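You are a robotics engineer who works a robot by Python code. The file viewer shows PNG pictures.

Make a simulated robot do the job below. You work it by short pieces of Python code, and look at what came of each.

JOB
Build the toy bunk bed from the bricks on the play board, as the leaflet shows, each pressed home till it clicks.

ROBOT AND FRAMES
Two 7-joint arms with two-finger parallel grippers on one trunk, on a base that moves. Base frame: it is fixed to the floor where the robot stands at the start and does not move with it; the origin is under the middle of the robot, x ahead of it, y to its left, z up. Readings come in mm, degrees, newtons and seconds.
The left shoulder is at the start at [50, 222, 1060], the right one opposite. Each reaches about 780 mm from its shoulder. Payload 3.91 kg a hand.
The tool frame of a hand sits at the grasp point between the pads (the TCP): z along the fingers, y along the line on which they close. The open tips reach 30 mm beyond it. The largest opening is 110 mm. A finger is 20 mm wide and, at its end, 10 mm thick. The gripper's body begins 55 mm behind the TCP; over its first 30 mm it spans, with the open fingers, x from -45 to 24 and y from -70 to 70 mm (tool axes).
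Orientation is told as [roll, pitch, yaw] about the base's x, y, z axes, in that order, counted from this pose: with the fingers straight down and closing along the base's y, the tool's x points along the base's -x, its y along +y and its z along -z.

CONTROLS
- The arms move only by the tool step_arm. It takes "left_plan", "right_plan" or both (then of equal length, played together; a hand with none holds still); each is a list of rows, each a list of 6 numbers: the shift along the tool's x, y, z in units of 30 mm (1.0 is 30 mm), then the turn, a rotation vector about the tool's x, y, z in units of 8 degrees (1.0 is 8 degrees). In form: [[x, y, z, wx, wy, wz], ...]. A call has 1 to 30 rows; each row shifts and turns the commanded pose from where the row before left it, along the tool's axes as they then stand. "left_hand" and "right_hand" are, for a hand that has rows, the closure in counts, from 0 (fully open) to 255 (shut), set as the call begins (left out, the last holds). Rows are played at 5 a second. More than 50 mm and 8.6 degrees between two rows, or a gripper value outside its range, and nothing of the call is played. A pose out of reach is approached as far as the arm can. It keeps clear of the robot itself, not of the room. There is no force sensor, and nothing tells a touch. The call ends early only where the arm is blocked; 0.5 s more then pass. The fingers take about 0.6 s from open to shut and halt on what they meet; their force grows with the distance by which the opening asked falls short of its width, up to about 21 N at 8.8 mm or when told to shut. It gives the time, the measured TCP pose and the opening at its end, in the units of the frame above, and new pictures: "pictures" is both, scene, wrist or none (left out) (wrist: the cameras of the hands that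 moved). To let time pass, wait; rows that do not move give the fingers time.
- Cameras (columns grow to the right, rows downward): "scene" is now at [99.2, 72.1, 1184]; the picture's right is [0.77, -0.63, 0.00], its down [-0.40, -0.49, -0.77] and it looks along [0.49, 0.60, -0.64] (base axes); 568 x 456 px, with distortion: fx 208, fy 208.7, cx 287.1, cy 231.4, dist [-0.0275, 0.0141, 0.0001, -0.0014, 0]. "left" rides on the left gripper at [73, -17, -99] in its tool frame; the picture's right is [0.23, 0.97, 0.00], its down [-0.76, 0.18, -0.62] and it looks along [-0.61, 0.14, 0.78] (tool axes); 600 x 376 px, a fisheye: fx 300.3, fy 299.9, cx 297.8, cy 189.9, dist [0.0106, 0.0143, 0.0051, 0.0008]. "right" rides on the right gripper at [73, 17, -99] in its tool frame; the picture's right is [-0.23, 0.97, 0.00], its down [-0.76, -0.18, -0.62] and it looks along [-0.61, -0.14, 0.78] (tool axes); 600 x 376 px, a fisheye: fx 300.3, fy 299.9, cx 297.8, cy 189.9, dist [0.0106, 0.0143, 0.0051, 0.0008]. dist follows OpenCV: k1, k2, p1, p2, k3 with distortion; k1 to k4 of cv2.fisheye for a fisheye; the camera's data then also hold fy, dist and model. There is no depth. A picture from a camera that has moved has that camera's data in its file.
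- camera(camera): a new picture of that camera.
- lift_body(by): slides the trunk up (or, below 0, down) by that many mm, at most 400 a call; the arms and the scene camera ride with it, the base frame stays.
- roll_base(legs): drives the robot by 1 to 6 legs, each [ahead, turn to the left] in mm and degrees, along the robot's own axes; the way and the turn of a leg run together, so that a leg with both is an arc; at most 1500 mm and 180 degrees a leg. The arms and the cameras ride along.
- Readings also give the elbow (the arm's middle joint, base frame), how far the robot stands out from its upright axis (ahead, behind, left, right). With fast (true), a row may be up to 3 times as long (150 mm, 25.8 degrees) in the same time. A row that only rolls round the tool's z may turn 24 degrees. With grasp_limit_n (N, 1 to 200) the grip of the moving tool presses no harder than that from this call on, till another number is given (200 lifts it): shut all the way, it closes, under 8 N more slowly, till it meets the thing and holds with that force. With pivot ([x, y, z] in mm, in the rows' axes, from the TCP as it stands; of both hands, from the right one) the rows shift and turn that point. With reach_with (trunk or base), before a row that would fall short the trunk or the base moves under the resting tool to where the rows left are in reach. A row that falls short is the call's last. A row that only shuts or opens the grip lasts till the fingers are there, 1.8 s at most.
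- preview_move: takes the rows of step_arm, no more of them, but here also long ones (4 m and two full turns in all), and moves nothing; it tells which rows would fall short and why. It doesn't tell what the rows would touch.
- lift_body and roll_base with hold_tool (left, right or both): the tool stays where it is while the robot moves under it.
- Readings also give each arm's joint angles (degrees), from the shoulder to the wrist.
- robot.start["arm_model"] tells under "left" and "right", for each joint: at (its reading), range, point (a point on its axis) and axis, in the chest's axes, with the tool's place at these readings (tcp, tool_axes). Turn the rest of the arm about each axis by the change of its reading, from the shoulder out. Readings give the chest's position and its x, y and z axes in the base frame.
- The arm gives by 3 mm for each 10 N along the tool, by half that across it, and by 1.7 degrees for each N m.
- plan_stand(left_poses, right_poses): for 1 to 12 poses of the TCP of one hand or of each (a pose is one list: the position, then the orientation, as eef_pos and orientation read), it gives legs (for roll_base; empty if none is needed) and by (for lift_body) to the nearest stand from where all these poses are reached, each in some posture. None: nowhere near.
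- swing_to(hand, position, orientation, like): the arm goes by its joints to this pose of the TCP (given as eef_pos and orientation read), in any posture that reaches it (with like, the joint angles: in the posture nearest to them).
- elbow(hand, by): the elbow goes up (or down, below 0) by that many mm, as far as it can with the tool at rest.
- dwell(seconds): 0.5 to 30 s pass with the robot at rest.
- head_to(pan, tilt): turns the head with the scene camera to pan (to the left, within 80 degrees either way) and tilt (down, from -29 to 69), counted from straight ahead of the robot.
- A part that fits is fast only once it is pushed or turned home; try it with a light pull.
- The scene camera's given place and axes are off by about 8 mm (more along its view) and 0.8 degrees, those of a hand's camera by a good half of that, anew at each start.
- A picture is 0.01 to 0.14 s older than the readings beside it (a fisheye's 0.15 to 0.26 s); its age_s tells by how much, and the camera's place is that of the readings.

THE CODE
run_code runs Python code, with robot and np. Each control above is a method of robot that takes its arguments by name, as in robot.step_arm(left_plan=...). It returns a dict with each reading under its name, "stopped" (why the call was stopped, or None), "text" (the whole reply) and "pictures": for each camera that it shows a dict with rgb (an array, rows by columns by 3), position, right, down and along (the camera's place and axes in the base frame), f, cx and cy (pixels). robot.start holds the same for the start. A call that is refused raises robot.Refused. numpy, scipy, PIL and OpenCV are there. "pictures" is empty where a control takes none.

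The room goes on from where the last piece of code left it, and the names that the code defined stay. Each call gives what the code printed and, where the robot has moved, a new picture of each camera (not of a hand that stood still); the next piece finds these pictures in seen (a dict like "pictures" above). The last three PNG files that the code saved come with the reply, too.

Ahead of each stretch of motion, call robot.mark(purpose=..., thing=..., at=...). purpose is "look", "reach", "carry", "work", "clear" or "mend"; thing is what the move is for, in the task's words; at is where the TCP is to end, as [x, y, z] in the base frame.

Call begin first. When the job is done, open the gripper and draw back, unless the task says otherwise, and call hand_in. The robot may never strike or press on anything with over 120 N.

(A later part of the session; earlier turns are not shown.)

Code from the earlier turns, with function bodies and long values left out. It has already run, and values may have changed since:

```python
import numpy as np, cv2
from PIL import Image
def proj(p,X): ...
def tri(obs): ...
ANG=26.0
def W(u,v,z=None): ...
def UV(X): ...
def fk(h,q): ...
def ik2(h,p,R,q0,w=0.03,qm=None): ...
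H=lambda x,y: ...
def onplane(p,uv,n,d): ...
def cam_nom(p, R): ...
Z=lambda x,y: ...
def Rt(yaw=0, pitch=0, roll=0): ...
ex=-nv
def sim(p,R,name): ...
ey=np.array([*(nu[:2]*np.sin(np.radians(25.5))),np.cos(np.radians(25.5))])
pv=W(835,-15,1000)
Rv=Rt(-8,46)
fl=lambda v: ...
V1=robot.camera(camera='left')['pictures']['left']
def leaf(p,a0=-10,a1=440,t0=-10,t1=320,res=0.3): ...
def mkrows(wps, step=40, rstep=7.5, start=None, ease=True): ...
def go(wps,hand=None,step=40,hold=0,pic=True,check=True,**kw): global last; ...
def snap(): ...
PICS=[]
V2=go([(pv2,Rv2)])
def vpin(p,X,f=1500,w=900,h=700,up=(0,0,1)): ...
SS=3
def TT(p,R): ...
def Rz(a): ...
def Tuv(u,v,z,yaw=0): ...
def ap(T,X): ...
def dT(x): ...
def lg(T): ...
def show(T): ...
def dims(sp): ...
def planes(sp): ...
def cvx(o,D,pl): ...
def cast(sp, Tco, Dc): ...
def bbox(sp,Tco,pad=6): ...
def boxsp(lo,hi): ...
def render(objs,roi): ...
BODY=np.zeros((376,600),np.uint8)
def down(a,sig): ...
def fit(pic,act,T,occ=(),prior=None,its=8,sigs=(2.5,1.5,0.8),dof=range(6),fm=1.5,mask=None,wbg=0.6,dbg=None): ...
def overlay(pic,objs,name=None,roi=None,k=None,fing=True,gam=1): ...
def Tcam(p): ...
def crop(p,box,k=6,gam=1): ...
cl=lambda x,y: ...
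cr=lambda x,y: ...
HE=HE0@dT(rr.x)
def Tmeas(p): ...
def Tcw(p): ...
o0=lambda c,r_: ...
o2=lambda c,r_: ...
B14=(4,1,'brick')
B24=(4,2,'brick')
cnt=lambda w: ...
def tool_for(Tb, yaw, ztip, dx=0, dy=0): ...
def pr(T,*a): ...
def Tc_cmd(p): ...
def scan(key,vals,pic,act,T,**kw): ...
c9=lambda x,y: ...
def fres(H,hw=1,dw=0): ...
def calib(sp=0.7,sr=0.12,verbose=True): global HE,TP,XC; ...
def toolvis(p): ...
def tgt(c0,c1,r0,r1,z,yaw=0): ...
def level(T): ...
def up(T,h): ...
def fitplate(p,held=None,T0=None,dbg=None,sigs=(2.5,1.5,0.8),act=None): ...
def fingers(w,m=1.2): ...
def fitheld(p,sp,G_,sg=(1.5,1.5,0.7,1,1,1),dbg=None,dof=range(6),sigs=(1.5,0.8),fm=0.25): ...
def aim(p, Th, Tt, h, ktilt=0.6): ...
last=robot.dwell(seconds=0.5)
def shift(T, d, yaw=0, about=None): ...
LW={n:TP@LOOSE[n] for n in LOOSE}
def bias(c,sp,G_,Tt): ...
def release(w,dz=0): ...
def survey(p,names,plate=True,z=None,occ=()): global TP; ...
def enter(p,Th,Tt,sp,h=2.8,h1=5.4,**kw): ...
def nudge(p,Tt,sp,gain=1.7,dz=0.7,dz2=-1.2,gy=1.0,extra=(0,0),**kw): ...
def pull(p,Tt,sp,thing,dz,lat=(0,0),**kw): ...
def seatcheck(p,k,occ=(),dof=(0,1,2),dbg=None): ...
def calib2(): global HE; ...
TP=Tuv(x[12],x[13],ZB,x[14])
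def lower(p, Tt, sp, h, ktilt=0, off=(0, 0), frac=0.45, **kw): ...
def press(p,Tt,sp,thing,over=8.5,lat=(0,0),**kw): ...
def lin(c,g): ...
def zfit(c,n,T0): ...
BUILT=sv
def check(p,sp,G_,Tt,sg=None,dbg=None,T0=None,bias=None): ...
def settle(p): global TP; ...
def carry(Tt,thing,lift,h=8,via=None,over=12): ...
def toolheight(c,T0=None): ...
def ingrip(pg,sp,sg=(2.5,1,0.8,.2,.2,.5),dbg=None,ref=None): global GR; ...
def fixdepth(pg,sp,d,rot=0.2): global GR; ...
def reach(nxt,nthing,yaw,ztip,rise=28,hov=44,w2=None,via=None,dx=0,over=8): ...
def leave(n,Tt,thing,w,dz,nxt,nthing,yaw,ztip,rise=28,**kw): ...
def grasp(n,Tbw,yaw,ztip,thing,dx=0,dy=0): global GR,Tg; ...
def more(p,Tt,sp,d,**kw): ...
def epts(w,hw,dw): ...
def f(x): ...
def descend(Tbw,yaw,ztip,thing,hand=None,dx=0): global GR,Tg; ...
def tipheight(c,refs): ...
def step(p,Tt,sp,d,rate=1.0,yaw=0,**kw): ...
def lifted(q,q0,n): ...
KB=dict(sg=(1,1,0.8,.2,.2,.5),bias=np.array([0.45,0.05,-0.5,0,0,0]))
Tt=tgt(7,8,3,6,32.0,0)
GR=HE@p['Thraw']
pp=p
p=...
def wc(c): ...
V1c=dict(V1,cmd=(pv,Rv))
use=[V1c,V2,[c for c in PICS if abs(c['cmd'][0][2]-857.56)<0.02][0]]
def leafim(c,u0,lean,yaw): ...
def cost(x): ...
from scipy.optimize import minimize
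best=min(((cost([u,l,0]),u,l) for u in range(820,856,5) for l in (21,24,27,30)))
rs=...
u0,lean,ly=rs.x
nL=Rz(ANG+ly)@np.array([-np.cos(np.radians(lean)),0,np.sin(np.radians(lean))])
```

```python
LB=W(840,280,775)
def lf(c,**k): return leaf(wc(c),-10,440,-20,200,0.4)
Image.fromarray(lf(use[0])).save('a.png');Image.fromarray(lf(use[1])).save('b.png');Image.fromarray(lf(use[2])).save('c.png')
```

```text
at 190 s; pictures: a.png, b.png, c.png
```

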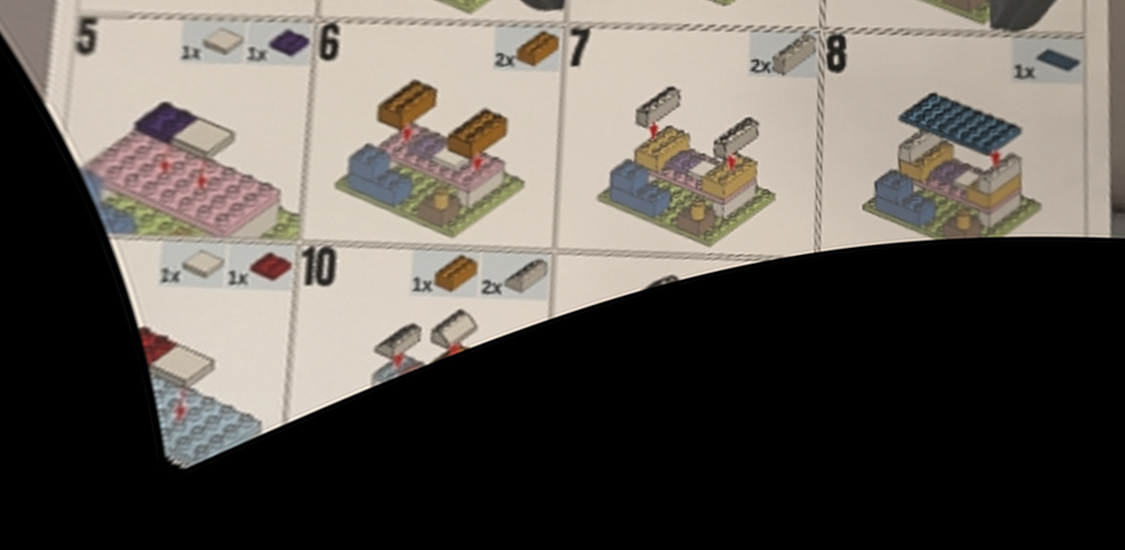

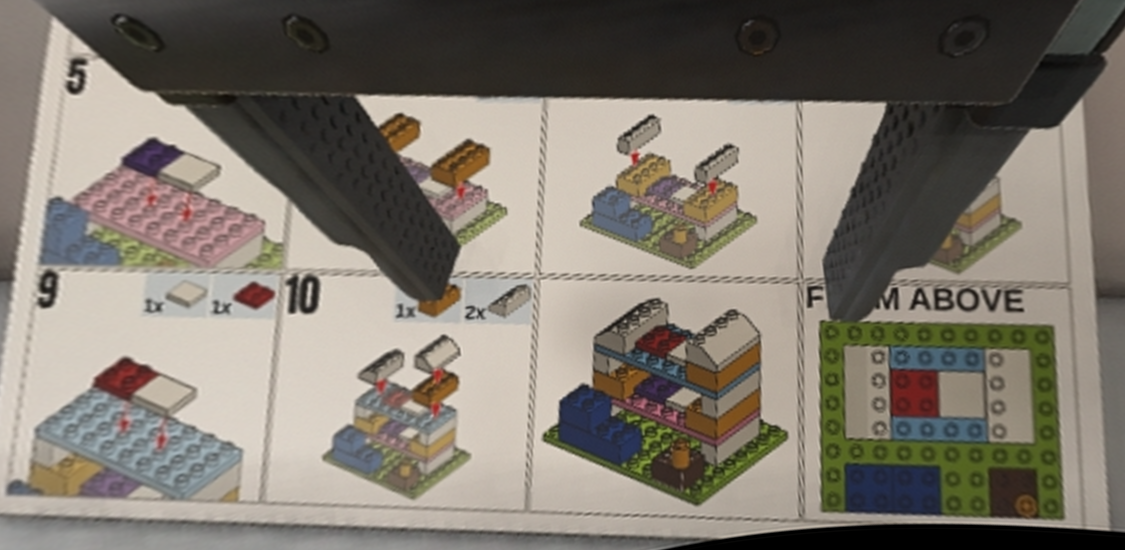

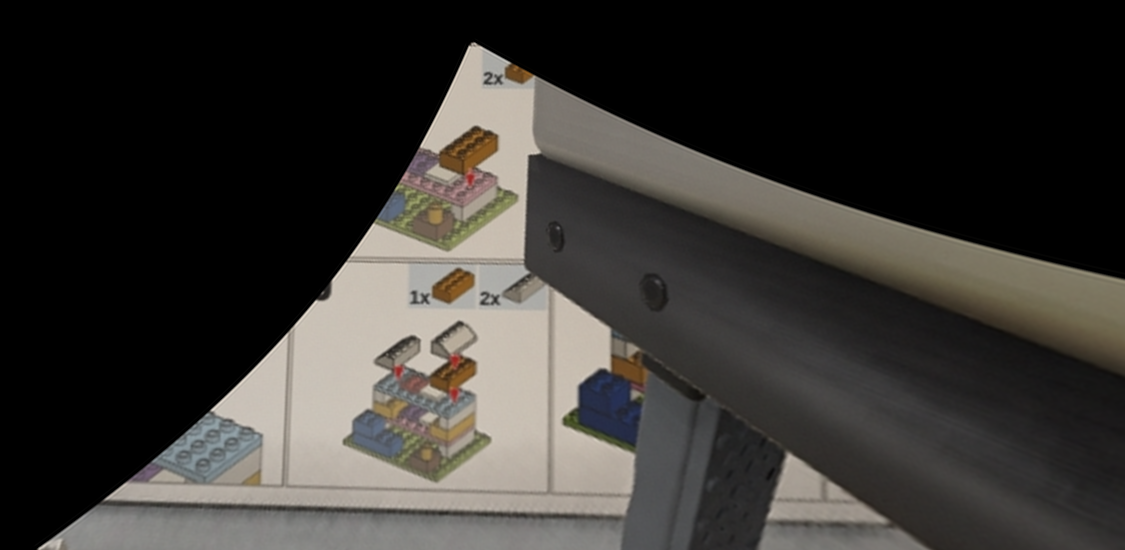

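```python
u2=[c for c in PICS if abs(c['cmd'][0][2]-862.16)<0.02][0];u3=[c for c in PICS if abs(c['cmd'][0][2]-867.13)<0.02][0]
Image.fromarray(lf(u2)).save('a.png');Image.fromarray(lf(u3)).save('b.png')
```

```text
at 190 s; pictures: a.png, b.png
```

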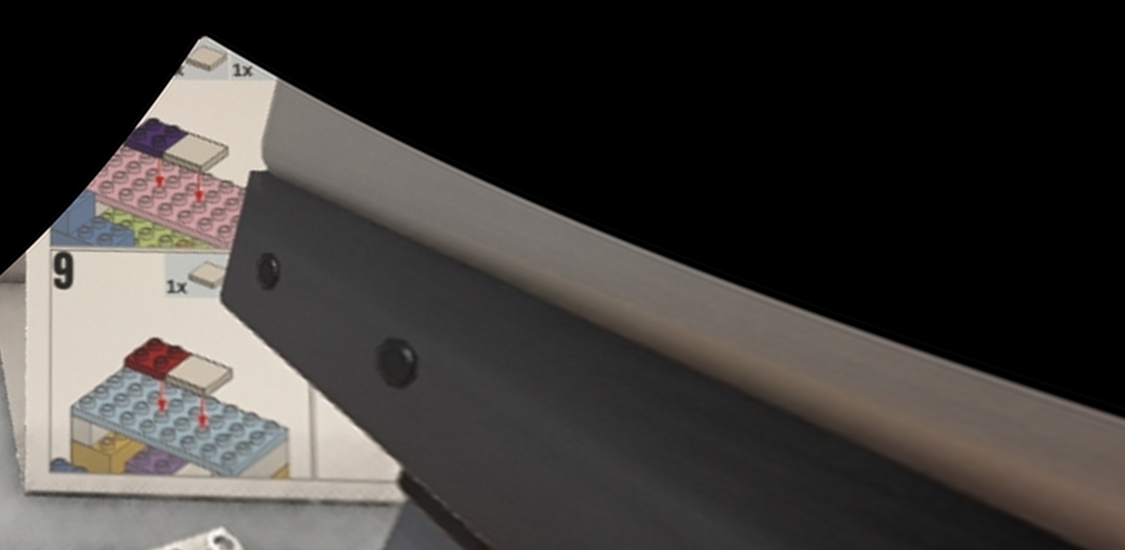

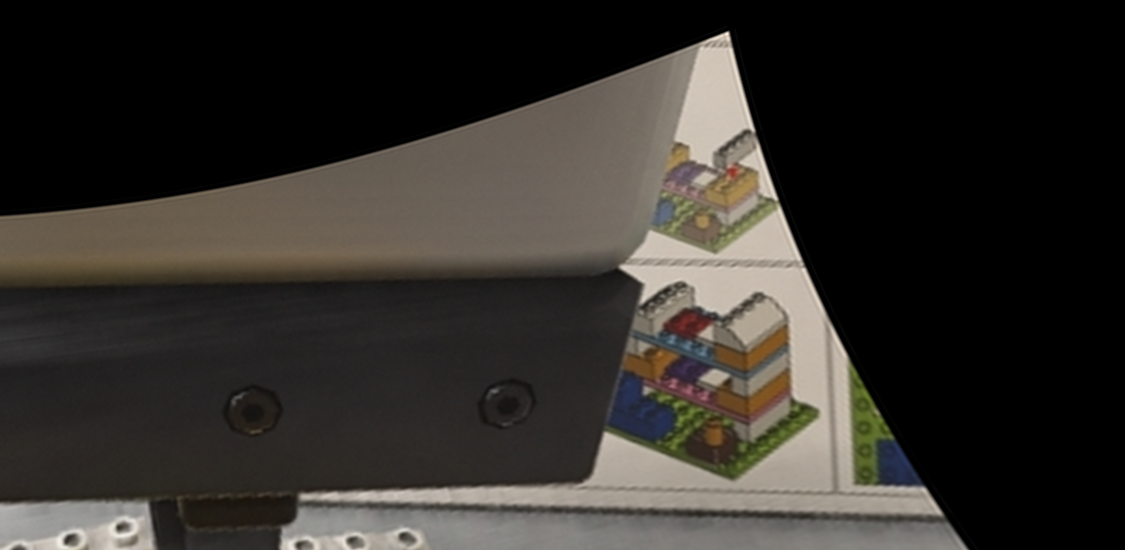

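```python
def lp(c,x,y): 
    X=LB+(-10+x*0.4)*ex+(200-y*0.4)*ey;return (wc(c),proj(wc(c),X)[0])
pts=[]
for o in ([lp(use[2],284,485),lp(u2,314,477)],[lp(use[2],262,434),lp(u2,288,431)],[lp(use[2],825,500),lp(u3,836,492)]):
    X,e=tri(o);print(UV(X),e);pts.append(X)
for lean in(22,25.5):
  nL=Rz(ANG-1.3)@np.array([-np.cos(np.radians(lean)),0,np.sin(np.radians(lean))])
  for n in('wB1','wB2'):
    T=tool_for(LW[n],0,8);cs=ap(T,[[x,y,z] for x in(-45,24) for y in(-70,70) for z in(-55,-85)]);print(lean,n,'gap',((cs-pts[0])@nL).min())
```

```text
[833.84 172.25 790.94] [array([1.2, 1.4]), array([-1.1, -0.9])]
[843.15 181.28 806.38] [array([0.5, 0.5]), array([-0.4, -0.4])]
[825.73 -27.83 790.32] [array([0.4, 0.2]), array([-0.1, -0.4])]
22 wB1 gap 9.892809237549733
22 wB2 gap 13.735816402420616
25.5 wB1 gap 15.399514561030283
25.5 wB2 gap 19.14056516019565
at 190 s; pictures: none, as the robot has not moved
```

```python
settle(p)
p=leave('oR',Tt,'second orange 2x4 brick',42,-1.2,'wB1','white 1x4 brick',0,8,rise=26,hov=42,over=22,w2=32)
res=survey(p,['wB1'],plate=True)
for k in (len(BUILT)-1,len(BUILT)-2):
    try: seatcheck(p,k)
    except Exception as e: print(k,e)
```

```text
t 190.3 stop None cmd [688.45 225.68 856.62] err [ 2.46 -0.34  1.58] rot [ 0.03 -0.1  -0.11] w 30.4 q [65.2, 65.5, -73.6, 101.5, 79.0, -85.8, 63.4] chest 1128.0
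t 190.8 stop None cmd [688.45 225.68 856.62] err [1.68 0.81 1.28] rot [ 0.03 -0.1  -0.11] w 41.6 q [65.1, 65.5, -73.7, 101.5, 78.9, -85.7, 63.4] chest 1128.0
t 194.5 stop None cmd [779.1  253.94 857.56] err [ 1.02 -0.8   3.74] rot [ 0.06  0.13 -0.35] w 31.7 q [69.0, 57.5, -73.2, 75.1, 79.6, -86.2, -29.3] chest 1131.4
 plate [666.66 271.97 784.13   0.07  -0.2    3.19] [0.02 0.03 0.04 0.03 0.02 0.01] 5.33
  wB1 [778.37 254.28 783.92 -71.02] [0.11 0.04 0.22 0.06] 7.08 was [779.1  253.94 -70.85]
 board z 784.11 -> wB1 [778.32 254.36 784.11   0.    -0.   -71.02]
 built 11 (4, 2, 'brick') [ 0.06  0.06  0.08 -0.   -0.    0.  ] [0.04 0.05 0.07 0.   0.   0.  ] 5.94
10 zero-size array to reduction operation minimum which has no identity
at 195 s; pictures: scene, left, a.png
```

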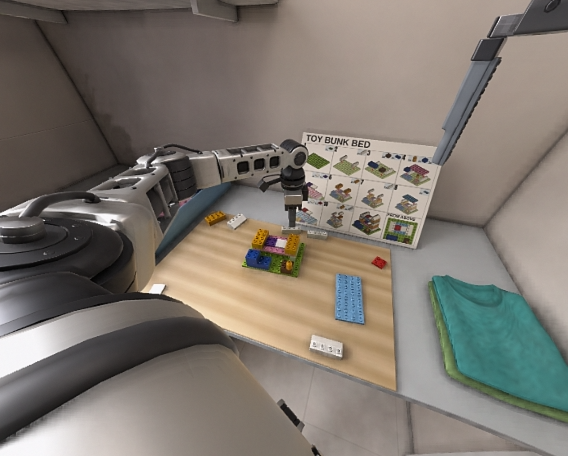

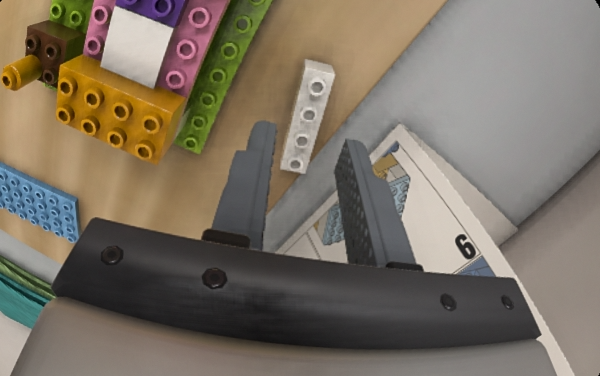

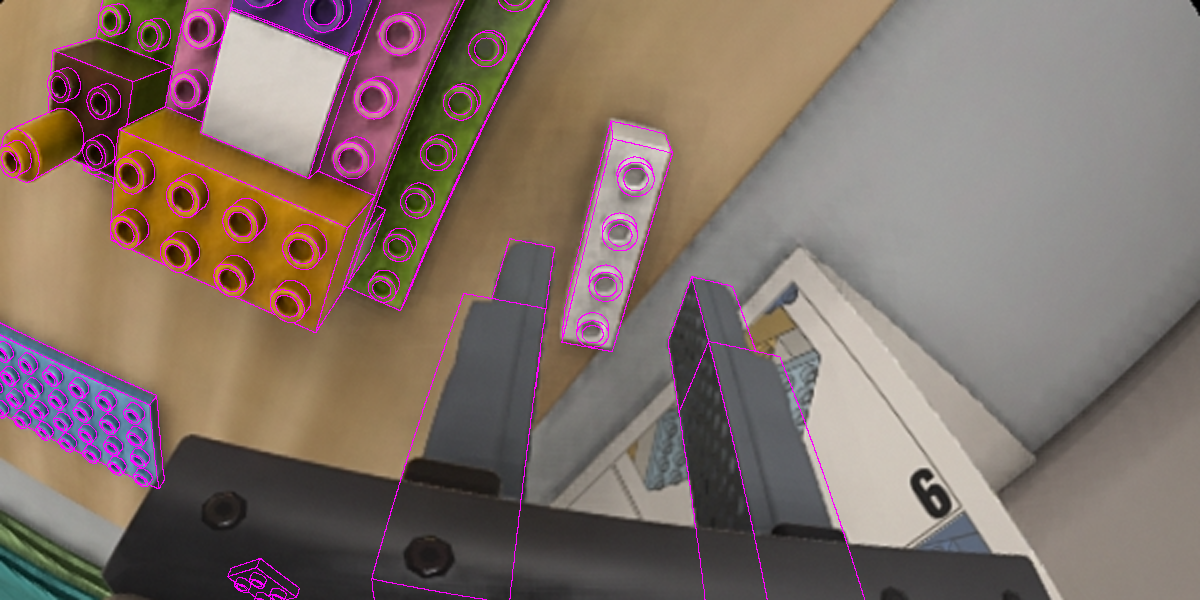

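```python
pg=grasp('wB1',res['wB1'],0,9,'white 1x4 brick')
ingrip(pg,B14,dbg='a.png',ref=['plate'])
assert 12<last['left_width']<18
Tt=tgt(1,1,3,6,51.2,0)
p=carry(Tt,'white 1x4 brick',65,h=8,over=7)
K14=dict(sg=(1,1,0.8,.2,.2,.5),bias=np.array([0.35,-0.05,-0.7,0,0,-0.35]))
Th=check(p,B14,GR,Tt,dbg='b.png',**K14)
overlay(p,[(sp,p['Tp']@L_) for sp,L_ in BUILT]+[(B14,p['Thraw'])],'c.png',(60,0,440,250),4)
```

```text
t 195.6 stop None cmd [778.32 254.36 823.11] err [ 0.65 -1.55  2.59] rot [-0.03  0.09 -0.18] w 31.7 q [65.3, 56.3, -73.7, 73.3, 78.5, -81.9, -29.8] chest 1131.4
t 196.4 stop None cmd [778.32 254.36 823.11] err [ 0.9  -0.11  2.09] rot [-0.03  0.09 -0.18] w 14.7 q [65.2, 56.5, -73.7, 73.4, 78.5, -81.8, -29.8] chest 1131.4
 held vs expected [ 1.19  0.14 -0.26  0.07 -0.2   0.41] sd [0.14 0.08 0.2  0.18 0.15 0.09] rms 7.54
 in tool [-1.19  0.14 39.26]
 TCP over board by plate 38.28 0.02
t 200.5 stop None cmd [678.48 328.63 884.03] err [2.67 1.26 2.17] rot [-0.22 -0.11 -0.48] w 14.7 q [63.7, 83.3, -71.4, 105.7, 85.3, -83.3, 49.9] chest 1126.6
 plate fit sd [0.03 0.03 0.04 0.04 0.04 0.02] rms 5.34 | tool vis-cmd [-0.83 -0.16 -0.24] [-0.18 -0.08 -0.09]
 held vs expected [ 0.21  0.01 -0.31 -0.02  0.05 -0.59] sd [0.15 0.09 0.23 0.18 0.16 0.14] rms 9.99
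 PART vs SEAT [-0.93 -0.18  8.15 -0.21 -0.02 -0.33]
at 201 s; pictures: scene, left, a.png, b.png, c.png
```

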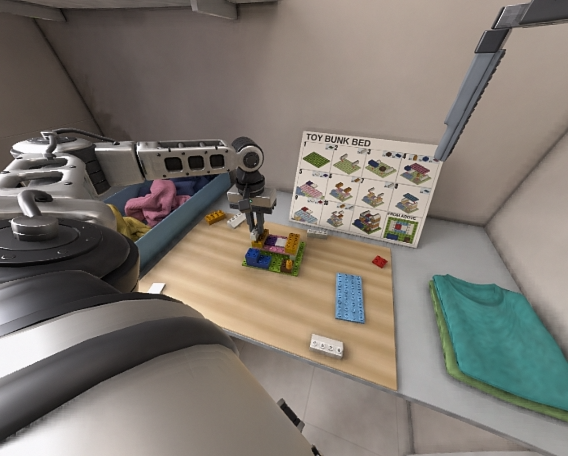

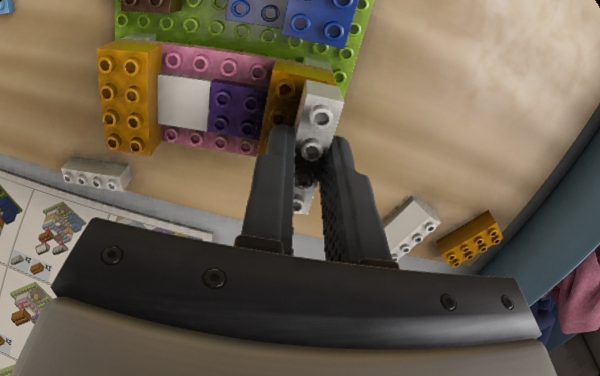

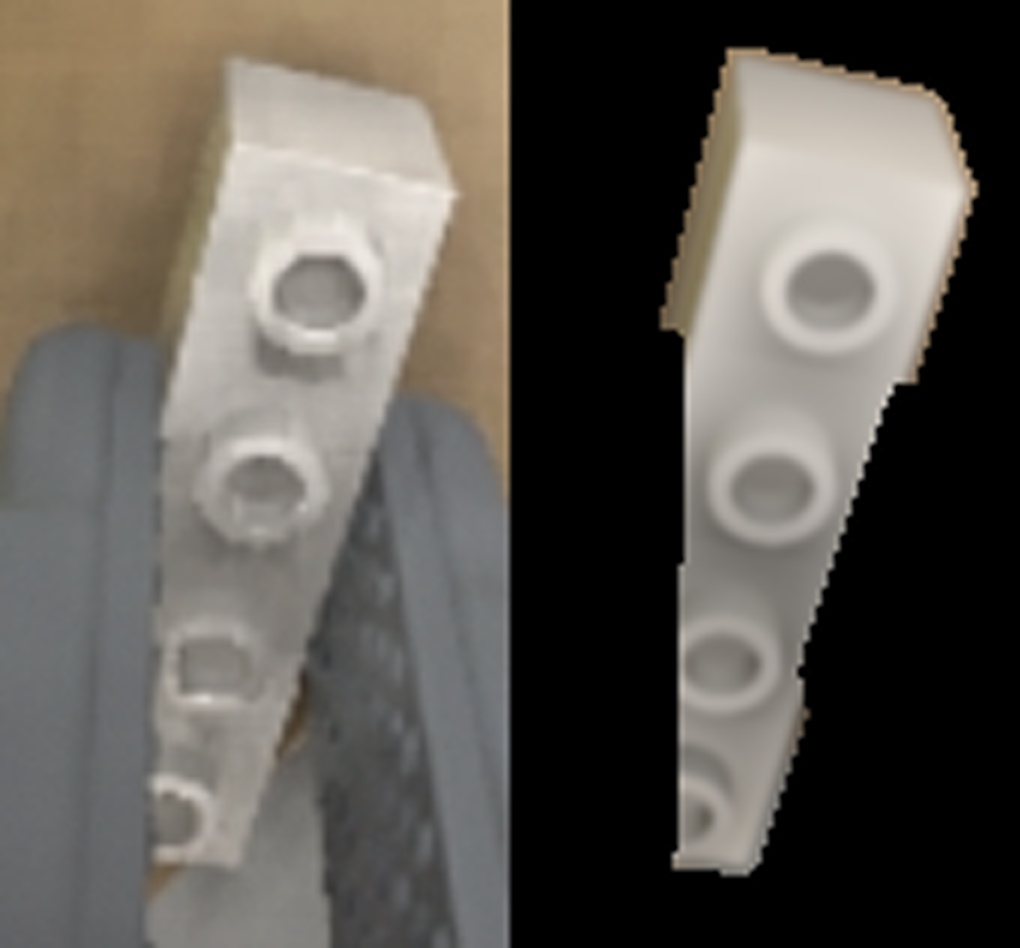

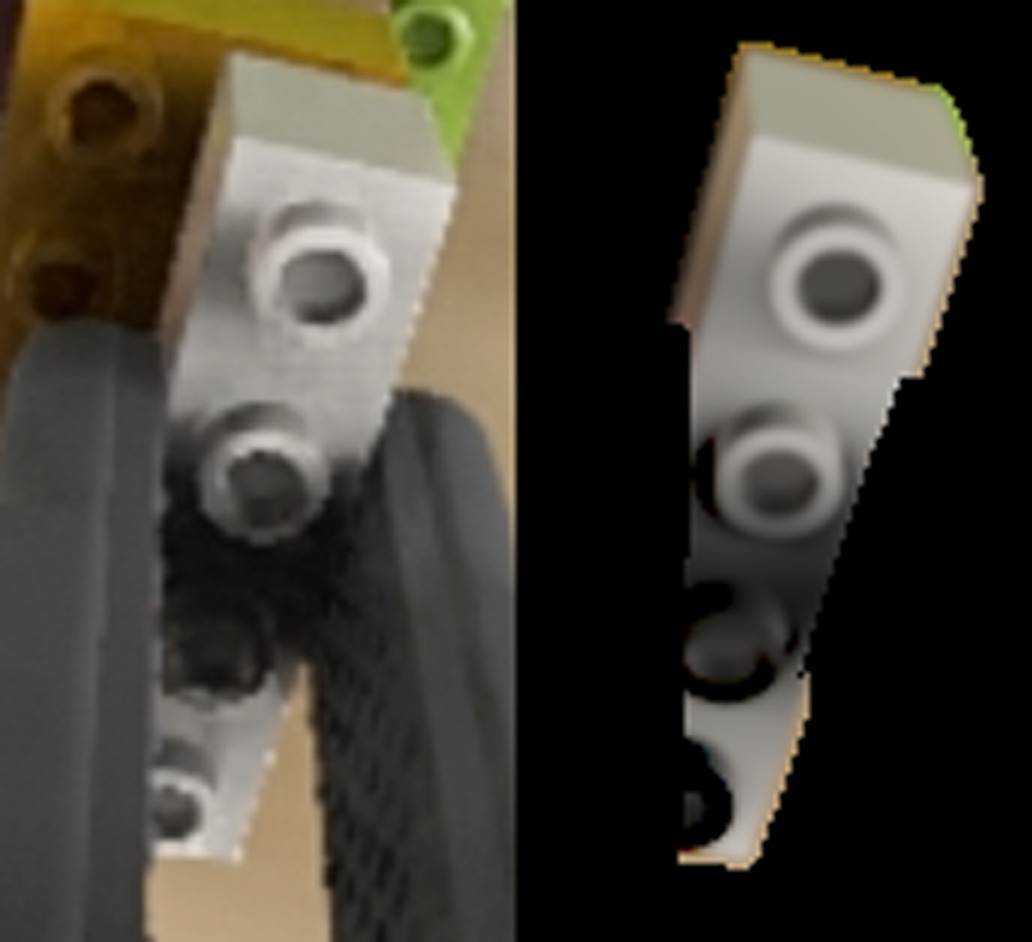

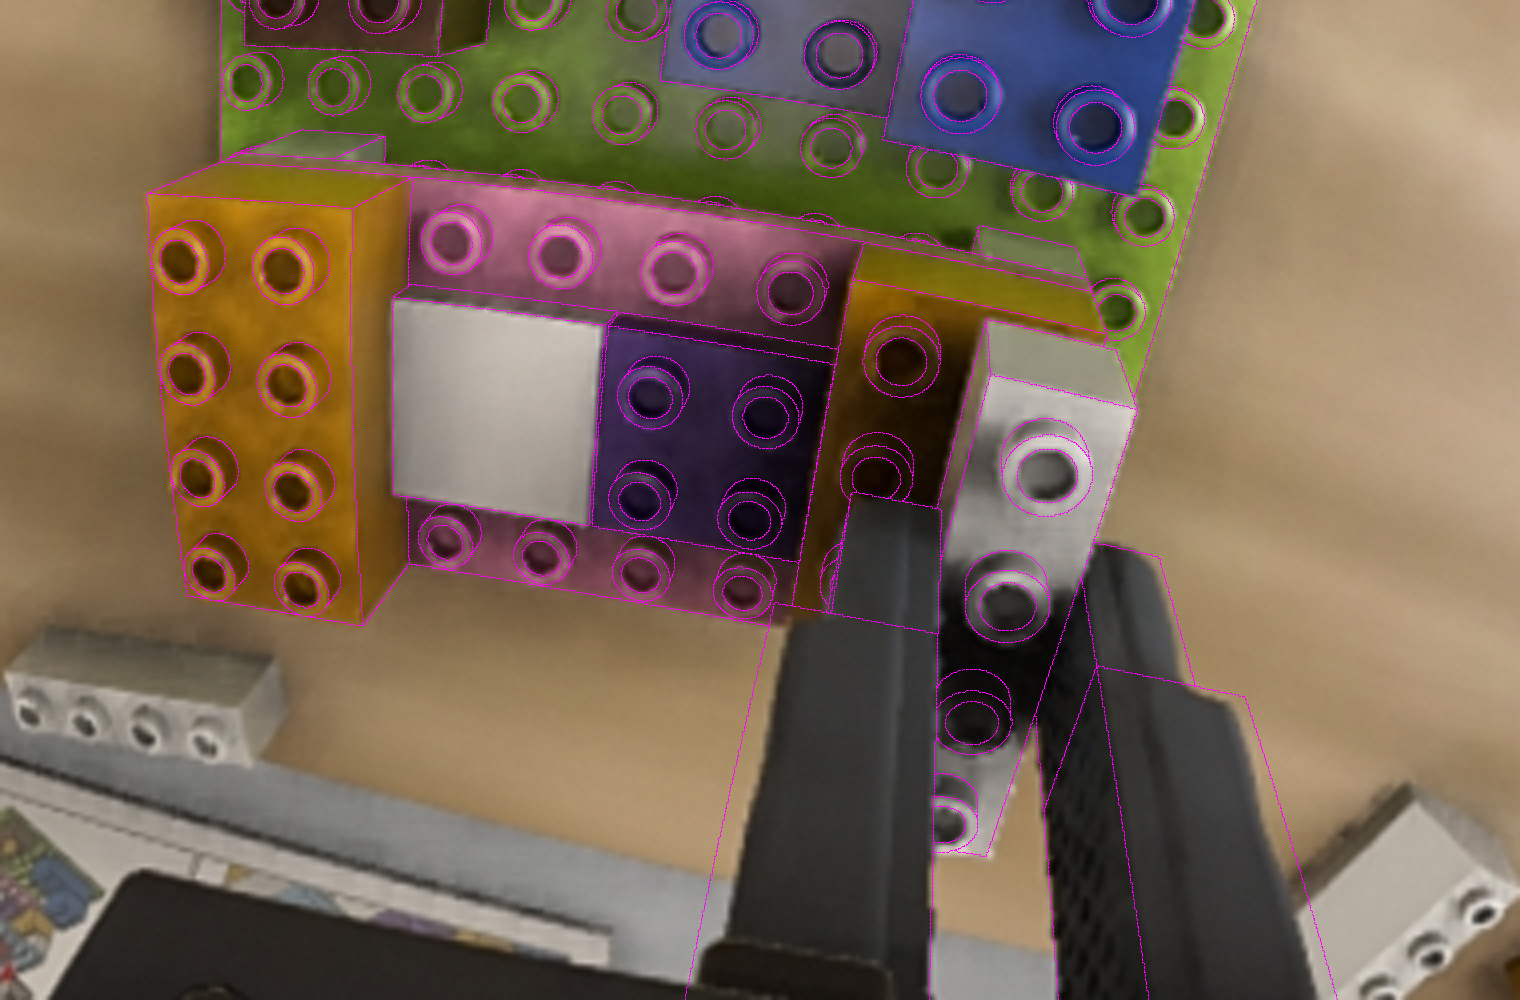

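```python
fixdepth(pg,B14,38.28)
KF=dict(sg=(0.3,0.1,0.03,.05,.05,.05),bias=np.array([0.25,0,0,0,0,0.1]))
Th=check(p,B14,GR,Tt,T0=p['Tp'],**KF)
p=lower(p,Tt,B14,2.4,frac=0.4,**KF)
```

```text
held vs expected [ 0.02 -0.01 -0.01  0.02  0.03  0.01] sd [0.07 0.07 0.02 0.18 0.14 0.09] rms 7.67
 in tool [-0.68 -0.02 38.29]
 plate fit sd [0.03 0.03 0.04 0.04 0.04 0.02] rms 5.34 | tool vis-cmd [-0.82 -0.16 -0.24] [-0.18 -0.07 -0.09]
 held vs expected [ 0.17  0.15 -0.01 -0.01  0.02 -0.04] sd [0.04 0.04 0.03 0.05 0.05 0.05] rms 10.04
 PART vs SEAT [-1.37 -0.24  8.73 -0.17 -0.02 -0.22]
t 202.2 stop None cmd [679.82 328.96 877.7 ] err [1.81 1.92 2.  ] rot [-0.12 -0.21 -0.3 ] w 14.6 q [63.1, 83.1, -71.7, 105.2, 84.9, -82.5, 50.2] chest 1126.6
 plate fit sd [0.03 0.02 0.04 0.04 0.04 0.02] rms 6.12 | tool vis-cmd [-0.9  -0.22  0.84] [-0.23 -0.13 -0.02]
 held vs expected [ 0.17  0.15 -0.01 -0.01  0.02 -0.05] sd [0.04 0.04 0.03 0.05 0.05 0.05] rms 11.49
 PART vs SEAT [-0.05 -0.07  3.48 -0.22 -0.07  0.06]
at 202 s; pictures: scene, left
```

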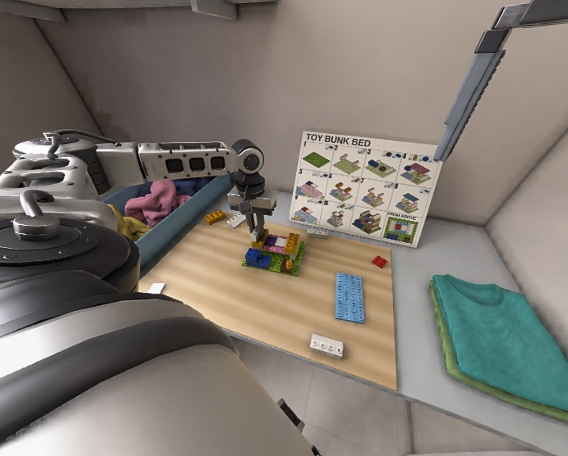

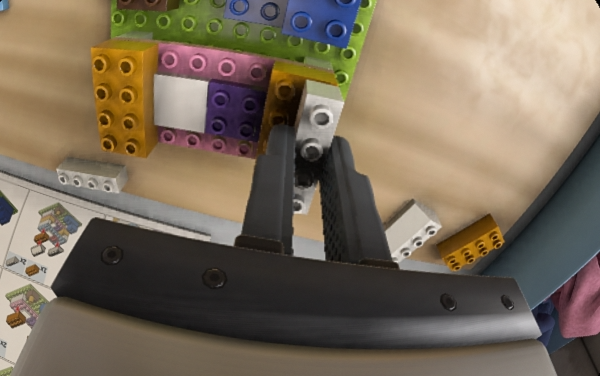

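```python
p=press(p,Tt,B14,'white 1x4 brick',8.3,**KF);pp=p
if p['e'][2]<0.2:
    p,Th=pull(p,Tt,B14,'white 1x4 brick',p['defl']+1.7,**KF);lifted(p,pp,'oA')
```

```text
t 203.9 stop None cmd [679.82 328.96 865.91] err [ 1.17 -0.77 10.79] rot [-0.11 -0.41 -0.1 ] w 14.6 q [62.5, 82.8, -71.8, 104.8, 84.4, -81.9, 50.3] chest 1127.6
 plate fit sd [0.03 0.02 0.03 0.04 0.04 0.02] rms 5.67 | tool vis-cmd [-1.03 -0.45  9.15] [-0.01 -0.29  0.14]
 held vs expected [ 0.16  0.19 -0.01 -0.01  0.02 -0.07] sd [0.04 0.04 0.03 0.05 0.05 0.05] rms 10.7
 PART vs SEAT [-0.09 -0.11  0.01 -0.02 -0.24  0.21]
 force about 28 N
t 205.2 stop None cmd [679.82 328.96 875.92] err [ 2.9  -0.17  1.58] rot [-0.02 -0.1  -0.2 ] w 14.6 q [62.6, 82.9, -71.6, 105.1, 84.7, -82.3, 50.3] chest 1128.2
 plate fit sd [0.03 0.02 0.03 0.04 0.04 0.02] rms 6.38 | tool vis-cmd [-1.05 -0.33 -0.88] [-0.15 -0.33  0.15]
 held vs expected [ 0.16  0.19 -0.01 -0.01  0.02 -0.07] sd [0.04 0.04 0.03 0.05 0.05 0.05] rms 11.99
 PART vs SEAT [-0.08 -0.09 -0.   -0.15 -0.27  0.22]
 plate lifted [ 0.42  0.57  0.8   0.17  0.32 -0.15]
 build rose against oA by 0.64 0.3
at 205 s; pictures: scene, left
```

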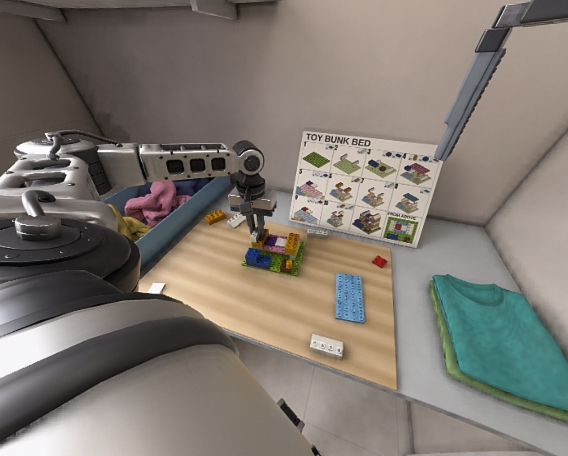

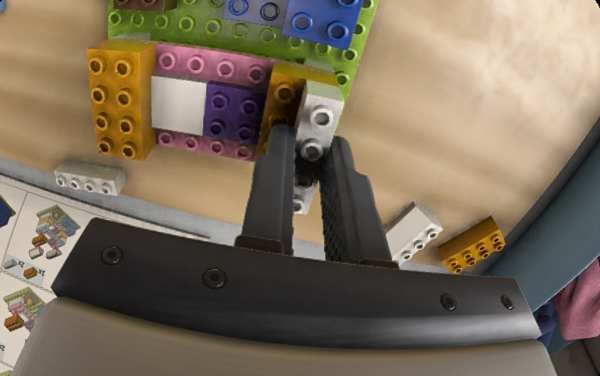

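```python
settle(p)
p=leave('wB1',Tt,'white 1x4 brick',32,-1.2,'wB2','last white 1x4 brick',0,9,rise=26,hov=42,over=24)
res=survey(p,['wB2','lb'],plate=True)
```

```text
t 205.7 stop None cmd [679.82 328.96 874.72] err [ 1.34 -0.64  2.28] rot [-0.1  -0.51 -0.2 ] w 14.6 q [62.5, 83.0, -71.6, 105.4, 84.5, -81.8, 50.5] chest 1128.3
t 206.3 stop None cmd [679.82 328.96 874.72] err [1.37 1.02 1.08] rot [-0.23  0.09 -0.1 ] w 31.7 q [62.5, 83.1, -71.6, 105.0, 85.0, -82.0, 50.1] chest 1128.3
t 210.4 stop None cmd [779.35 169.65 857.56] err [ 0.3  -0.28  0.44] rot [ 0.02 -0.2  -0.17] w 31.7 q [71.1, 46.0, -74.3, 71.6, 76.9, -87.5, -34.8] chest 1132.0
 plate [667.82 272.65 785.74   0.23   0.2    2.97] [0.06 0.04 0.09 0.05 0.04 0.03] 6.58
  wB2 [780.51 168.44 784.7  -84.48] [0.12 0.05 0.23 0.08] 7.61 was [779.35 169.65 -84.23]
  lb [587.93  51.88 785.93   5.66] [0.16 0.15 0.14 0.05] 8.77 was [587.21  52.51   5.78]
 board z 785.69 -> wB2 [780.3  168.91 785.69  -0.    -0.   -84.43]
at 210 s; pictures: scene, left, a.png
```

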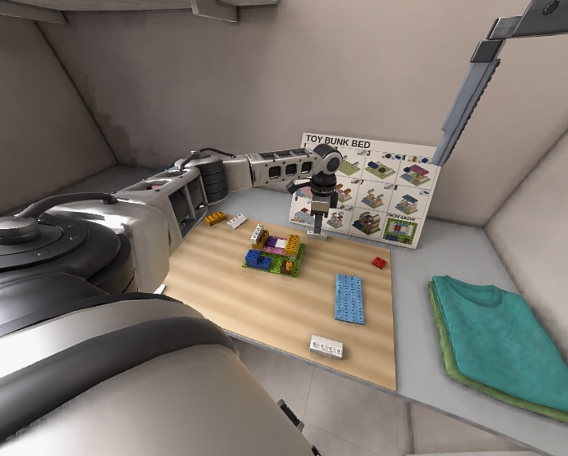

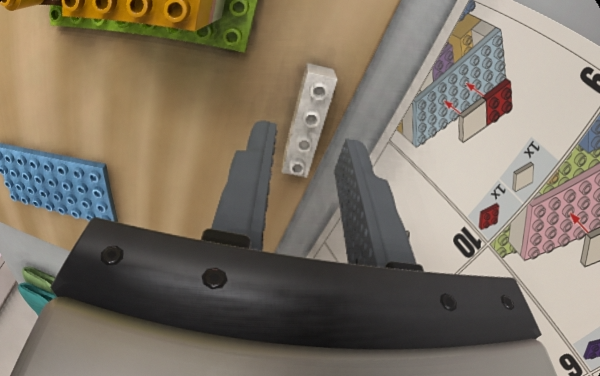

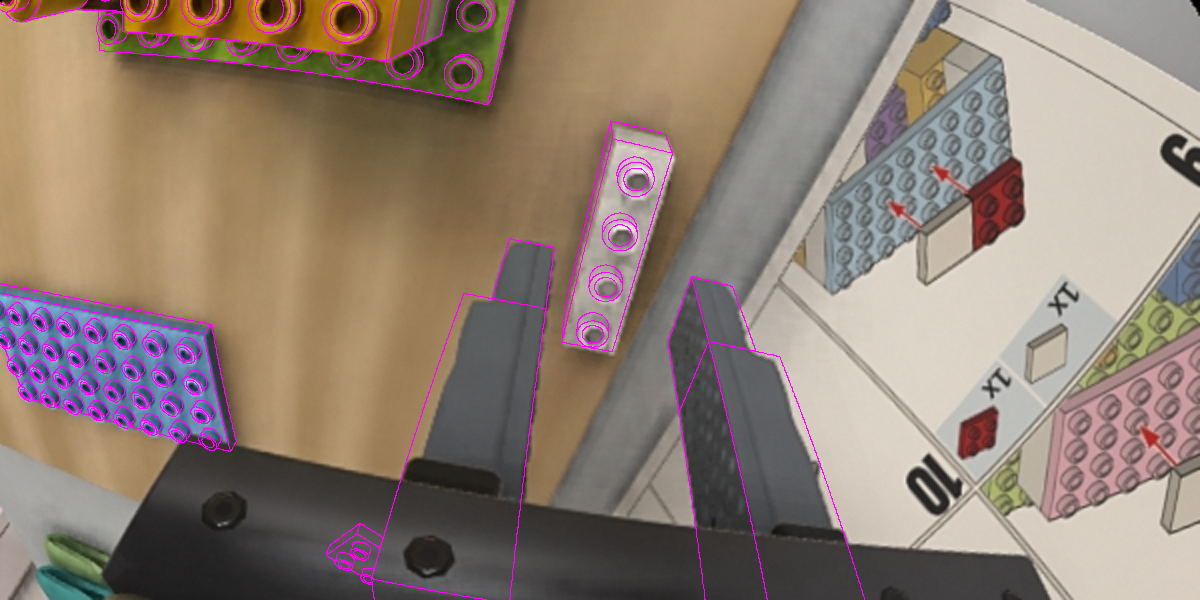

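```python
import inspect
print(show(res['wB2']))
pg=grasp('wB2',res['wB2'],0,9,'last white 1x4 brick')
try: ingrip(pg,B14,dbg='b.png',ref=['lb'])
except Exception as e: print('ERR',e)
```

```text
[780.3  168.91 785.69  -0.    -0.   -84.43]
t 211.5 stop None cmd [780.3  168.91 824.69] err [-0.11 -0.71  2.51] rot [ 0.01 -0.1  -0.37] w 31.7 q [68.0, 44.4, -74.7, 68.7, 75.5, -83.8, -36.4] chest 1132.0
t 212.3 stop None cmd [780.3  168.91 824.69] err [-0.11 -0.71  2.41] rot [ 0.01 -0.1  -0.37] w 14.7 q [67.9, 44.4, -74.7, 68.7, 75.5, -83.8, -36.4] chest 1132.0
 held vs expected [ 0.42  0.04 -1.15  0.08 -0.15 -0.24] sd [0.14 0.08 0.2  0.17 0.15 0.08] rms 6.17
 in tool [-0.42  0.04 40.15]
 TCP over board by lb 39.98 0.26
at 212 s; pictures: scene, left, b.png
```

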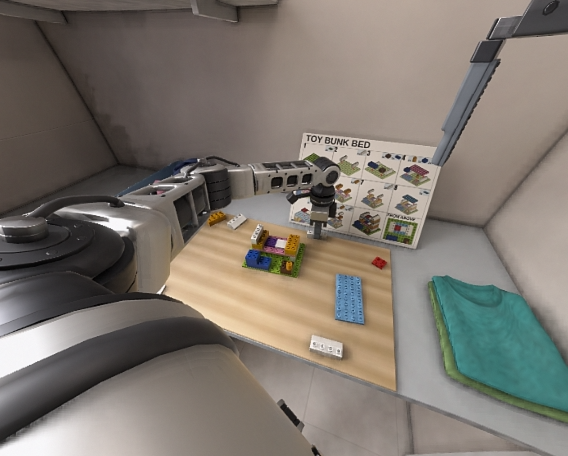

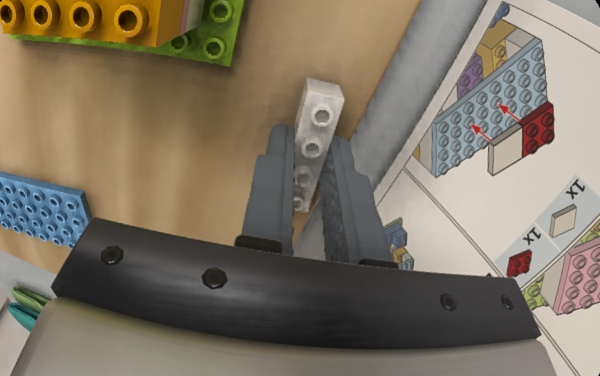

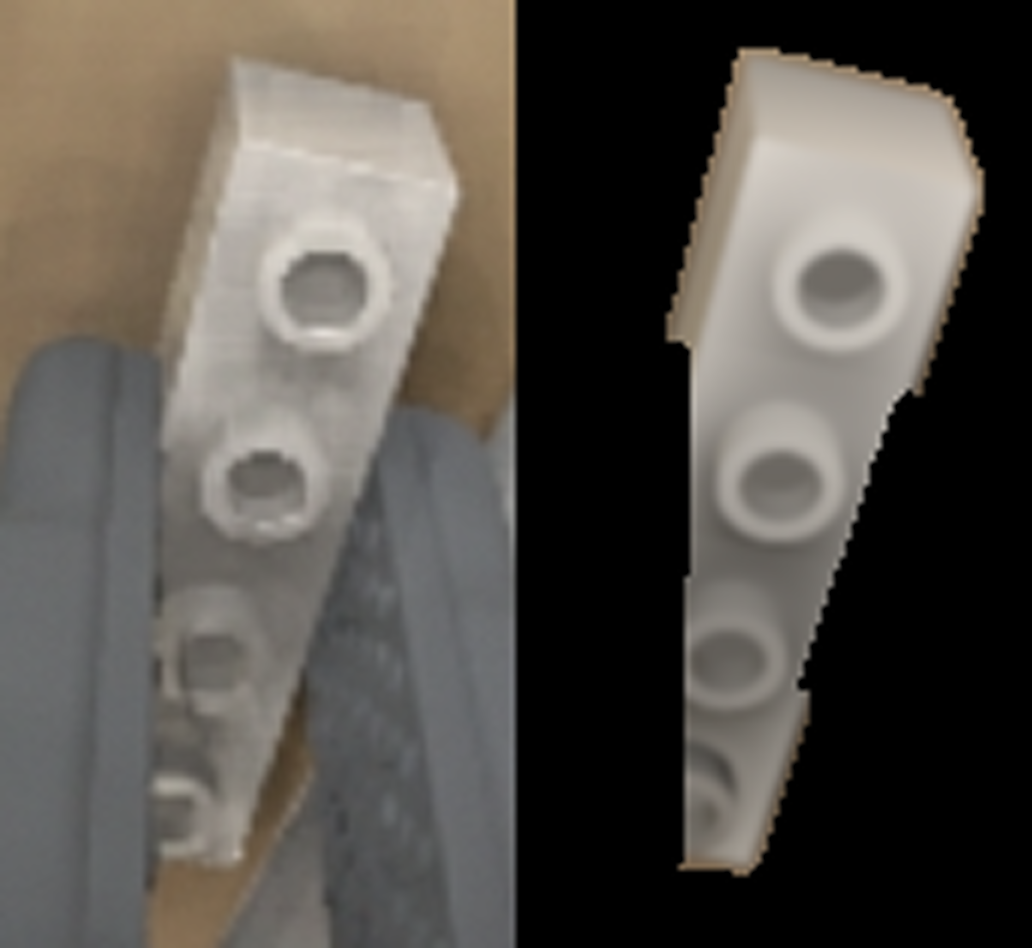

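```python
fixdepth(pg,B14,40.05)
Tt=tgt(8,8,3,6,51.2,0)
p=carry(Tt,'last white 1x4 brick',65,h=8,over=7)
Th=check(p,B14,GR,Tt,**KF)
overlay(p,[(sp,p['Tp']@L_) for sp,L_ in BUILT]+[(B14,Th)],'a.png',(0,0,600,300),2)
```

```text
held vs expected [ 0.04  0.02 -0.    0.05 -0.08 -0.01] sd [0.07 0.07 0.02 0.17 0.14 0.08] rms 6.16
 in tool [-0.41  0.04 40.05]
t 216.8 stop None cmd [686.45 217.6  884.82] err [1.63 0.11 2.38] rot [ 0.03  0.07 -0.43] w 14.7 q [64.9, 64.5, -68.7, 102.7, 79.7, -90.8, 64.5] chest 1131.9
 plate fit sd [0.02 0.04 0.04 0.05 0.03 0.02] rms 5.81 | tool vis-cmd [ 1.34 -0.32  0.63] [ 0.26  0.   -0.12]
 held vs expected [ 0.04  0.13 -0.   -0.01  0.   -0.03] sd [0.04 0.04 0.03 0.05 0.05 0.05] rms 8.16
 PART vs SEAT [ 1.12 -0.07  8.63  0.25 -0.01 -0.25]
at 217 s; pictures: scene, left, a.png
```

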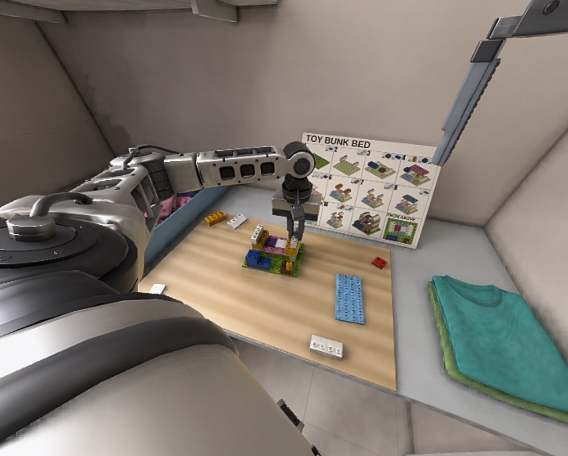

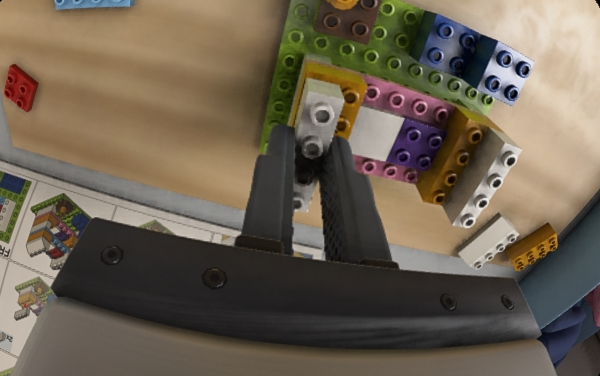

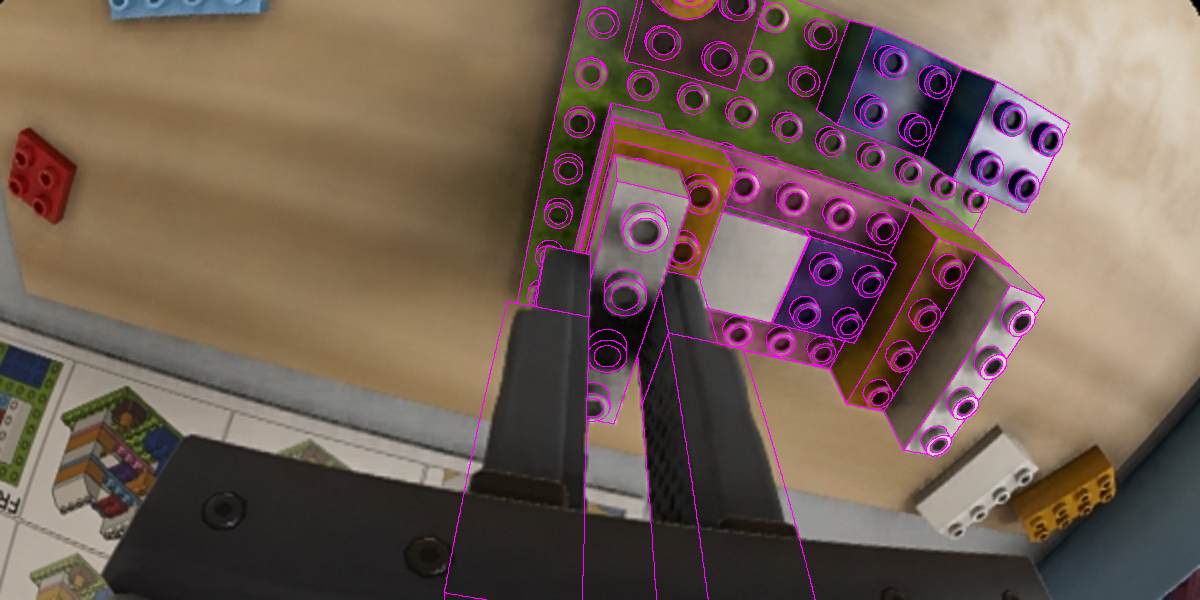

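```python
p=lower(p,Tt,B14,2.4,frac=0.4,**KF)
```

```text
t 218.5 stop None cmd [685.32 217.6  878.59] err [1.54 0.36 2.11] rot [-0.07 -0.03 -0.17] w 14.7 q [64.1, 64.7, -68.9, 103.0, 79.1, -89.9, 65.2] chest 1131.9
 plate fit sd [0.02 0.04 0.04 0.04 0.03 0.02] rms 6.49 | tool vis-cmd [0.45 0.27 1.26] [ 0.22 -0.18  0.08]
 held vs expected [ 0.04  0.14 -0.   -0.01  0.   -0.04] sd [0.04 0.04 0.03 0.05 0.05 0.05] rms 9.39
 PART vs SEAT [-0.73  0.59  3.03  0.2  -0.19  0.19]
at 219 s; pictures: scene, left
```

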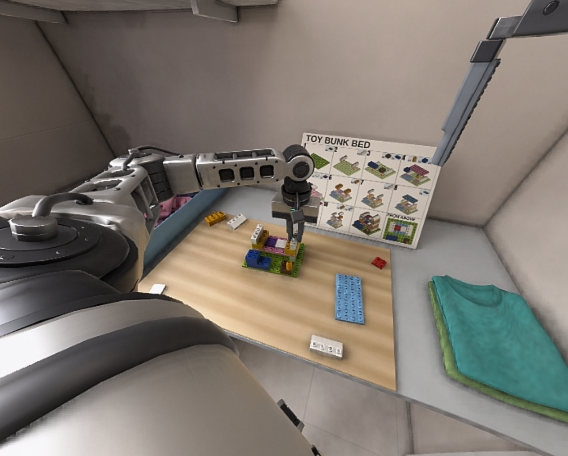

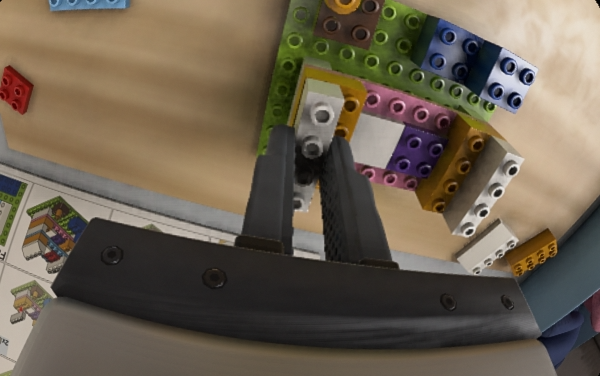

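```python
p0=p
for k in range(2):
    q=snap(); Th=check(q,B14,GR,Tt,T0=p0['Tp'],**KF)
overlay(q,[(sp,q['Tp']@L_) for sp,L_ in BUILT]+[(B14,Th)],'a.png',(240,0,540,240),4)
print(show(Tc_cmd(q)@q['Tp']),show(TP))
```

```text
plate fit sd [0.02 0.04 0.04 0.04 0.03 0.02] rms 6.74 | tool vis-cmd [0.45 0.27 1.27] [ 0.22 -0.18  0.08]
 held vs expected [ 0.04  0.14 -0.   -0.01  0.   -0.04] sd [0.04 0.04 0.03 0.05 0.05 0.05] rms 9.77
 PART vs SEAT [-0.73  0.59  3.04  0.19 -0.19  0.19]
 plate fit sd [0.02 0.04 0.04 0.04 0.03 0.02] rms 6.58 | tool vis-cmd [0.45 0.27 1.27] [ 0.22 -0.18  0.08]
 held vs expected [ 0.04  0.14 -0.   -0.01  0.   -0.04] sd [0.04 0.04 0.03 0.05 0.05 0.05] rms 9.52
 PART vs SEAT [-0.73  0.59  3.04  0.2  -0.19  0.19]
[667.14 272.05 784.15  -0.21   0.19   2.9 ] [667.82 272.65 785.56   0.     0.     2.97]
at 219 s; pictures: a.png
```

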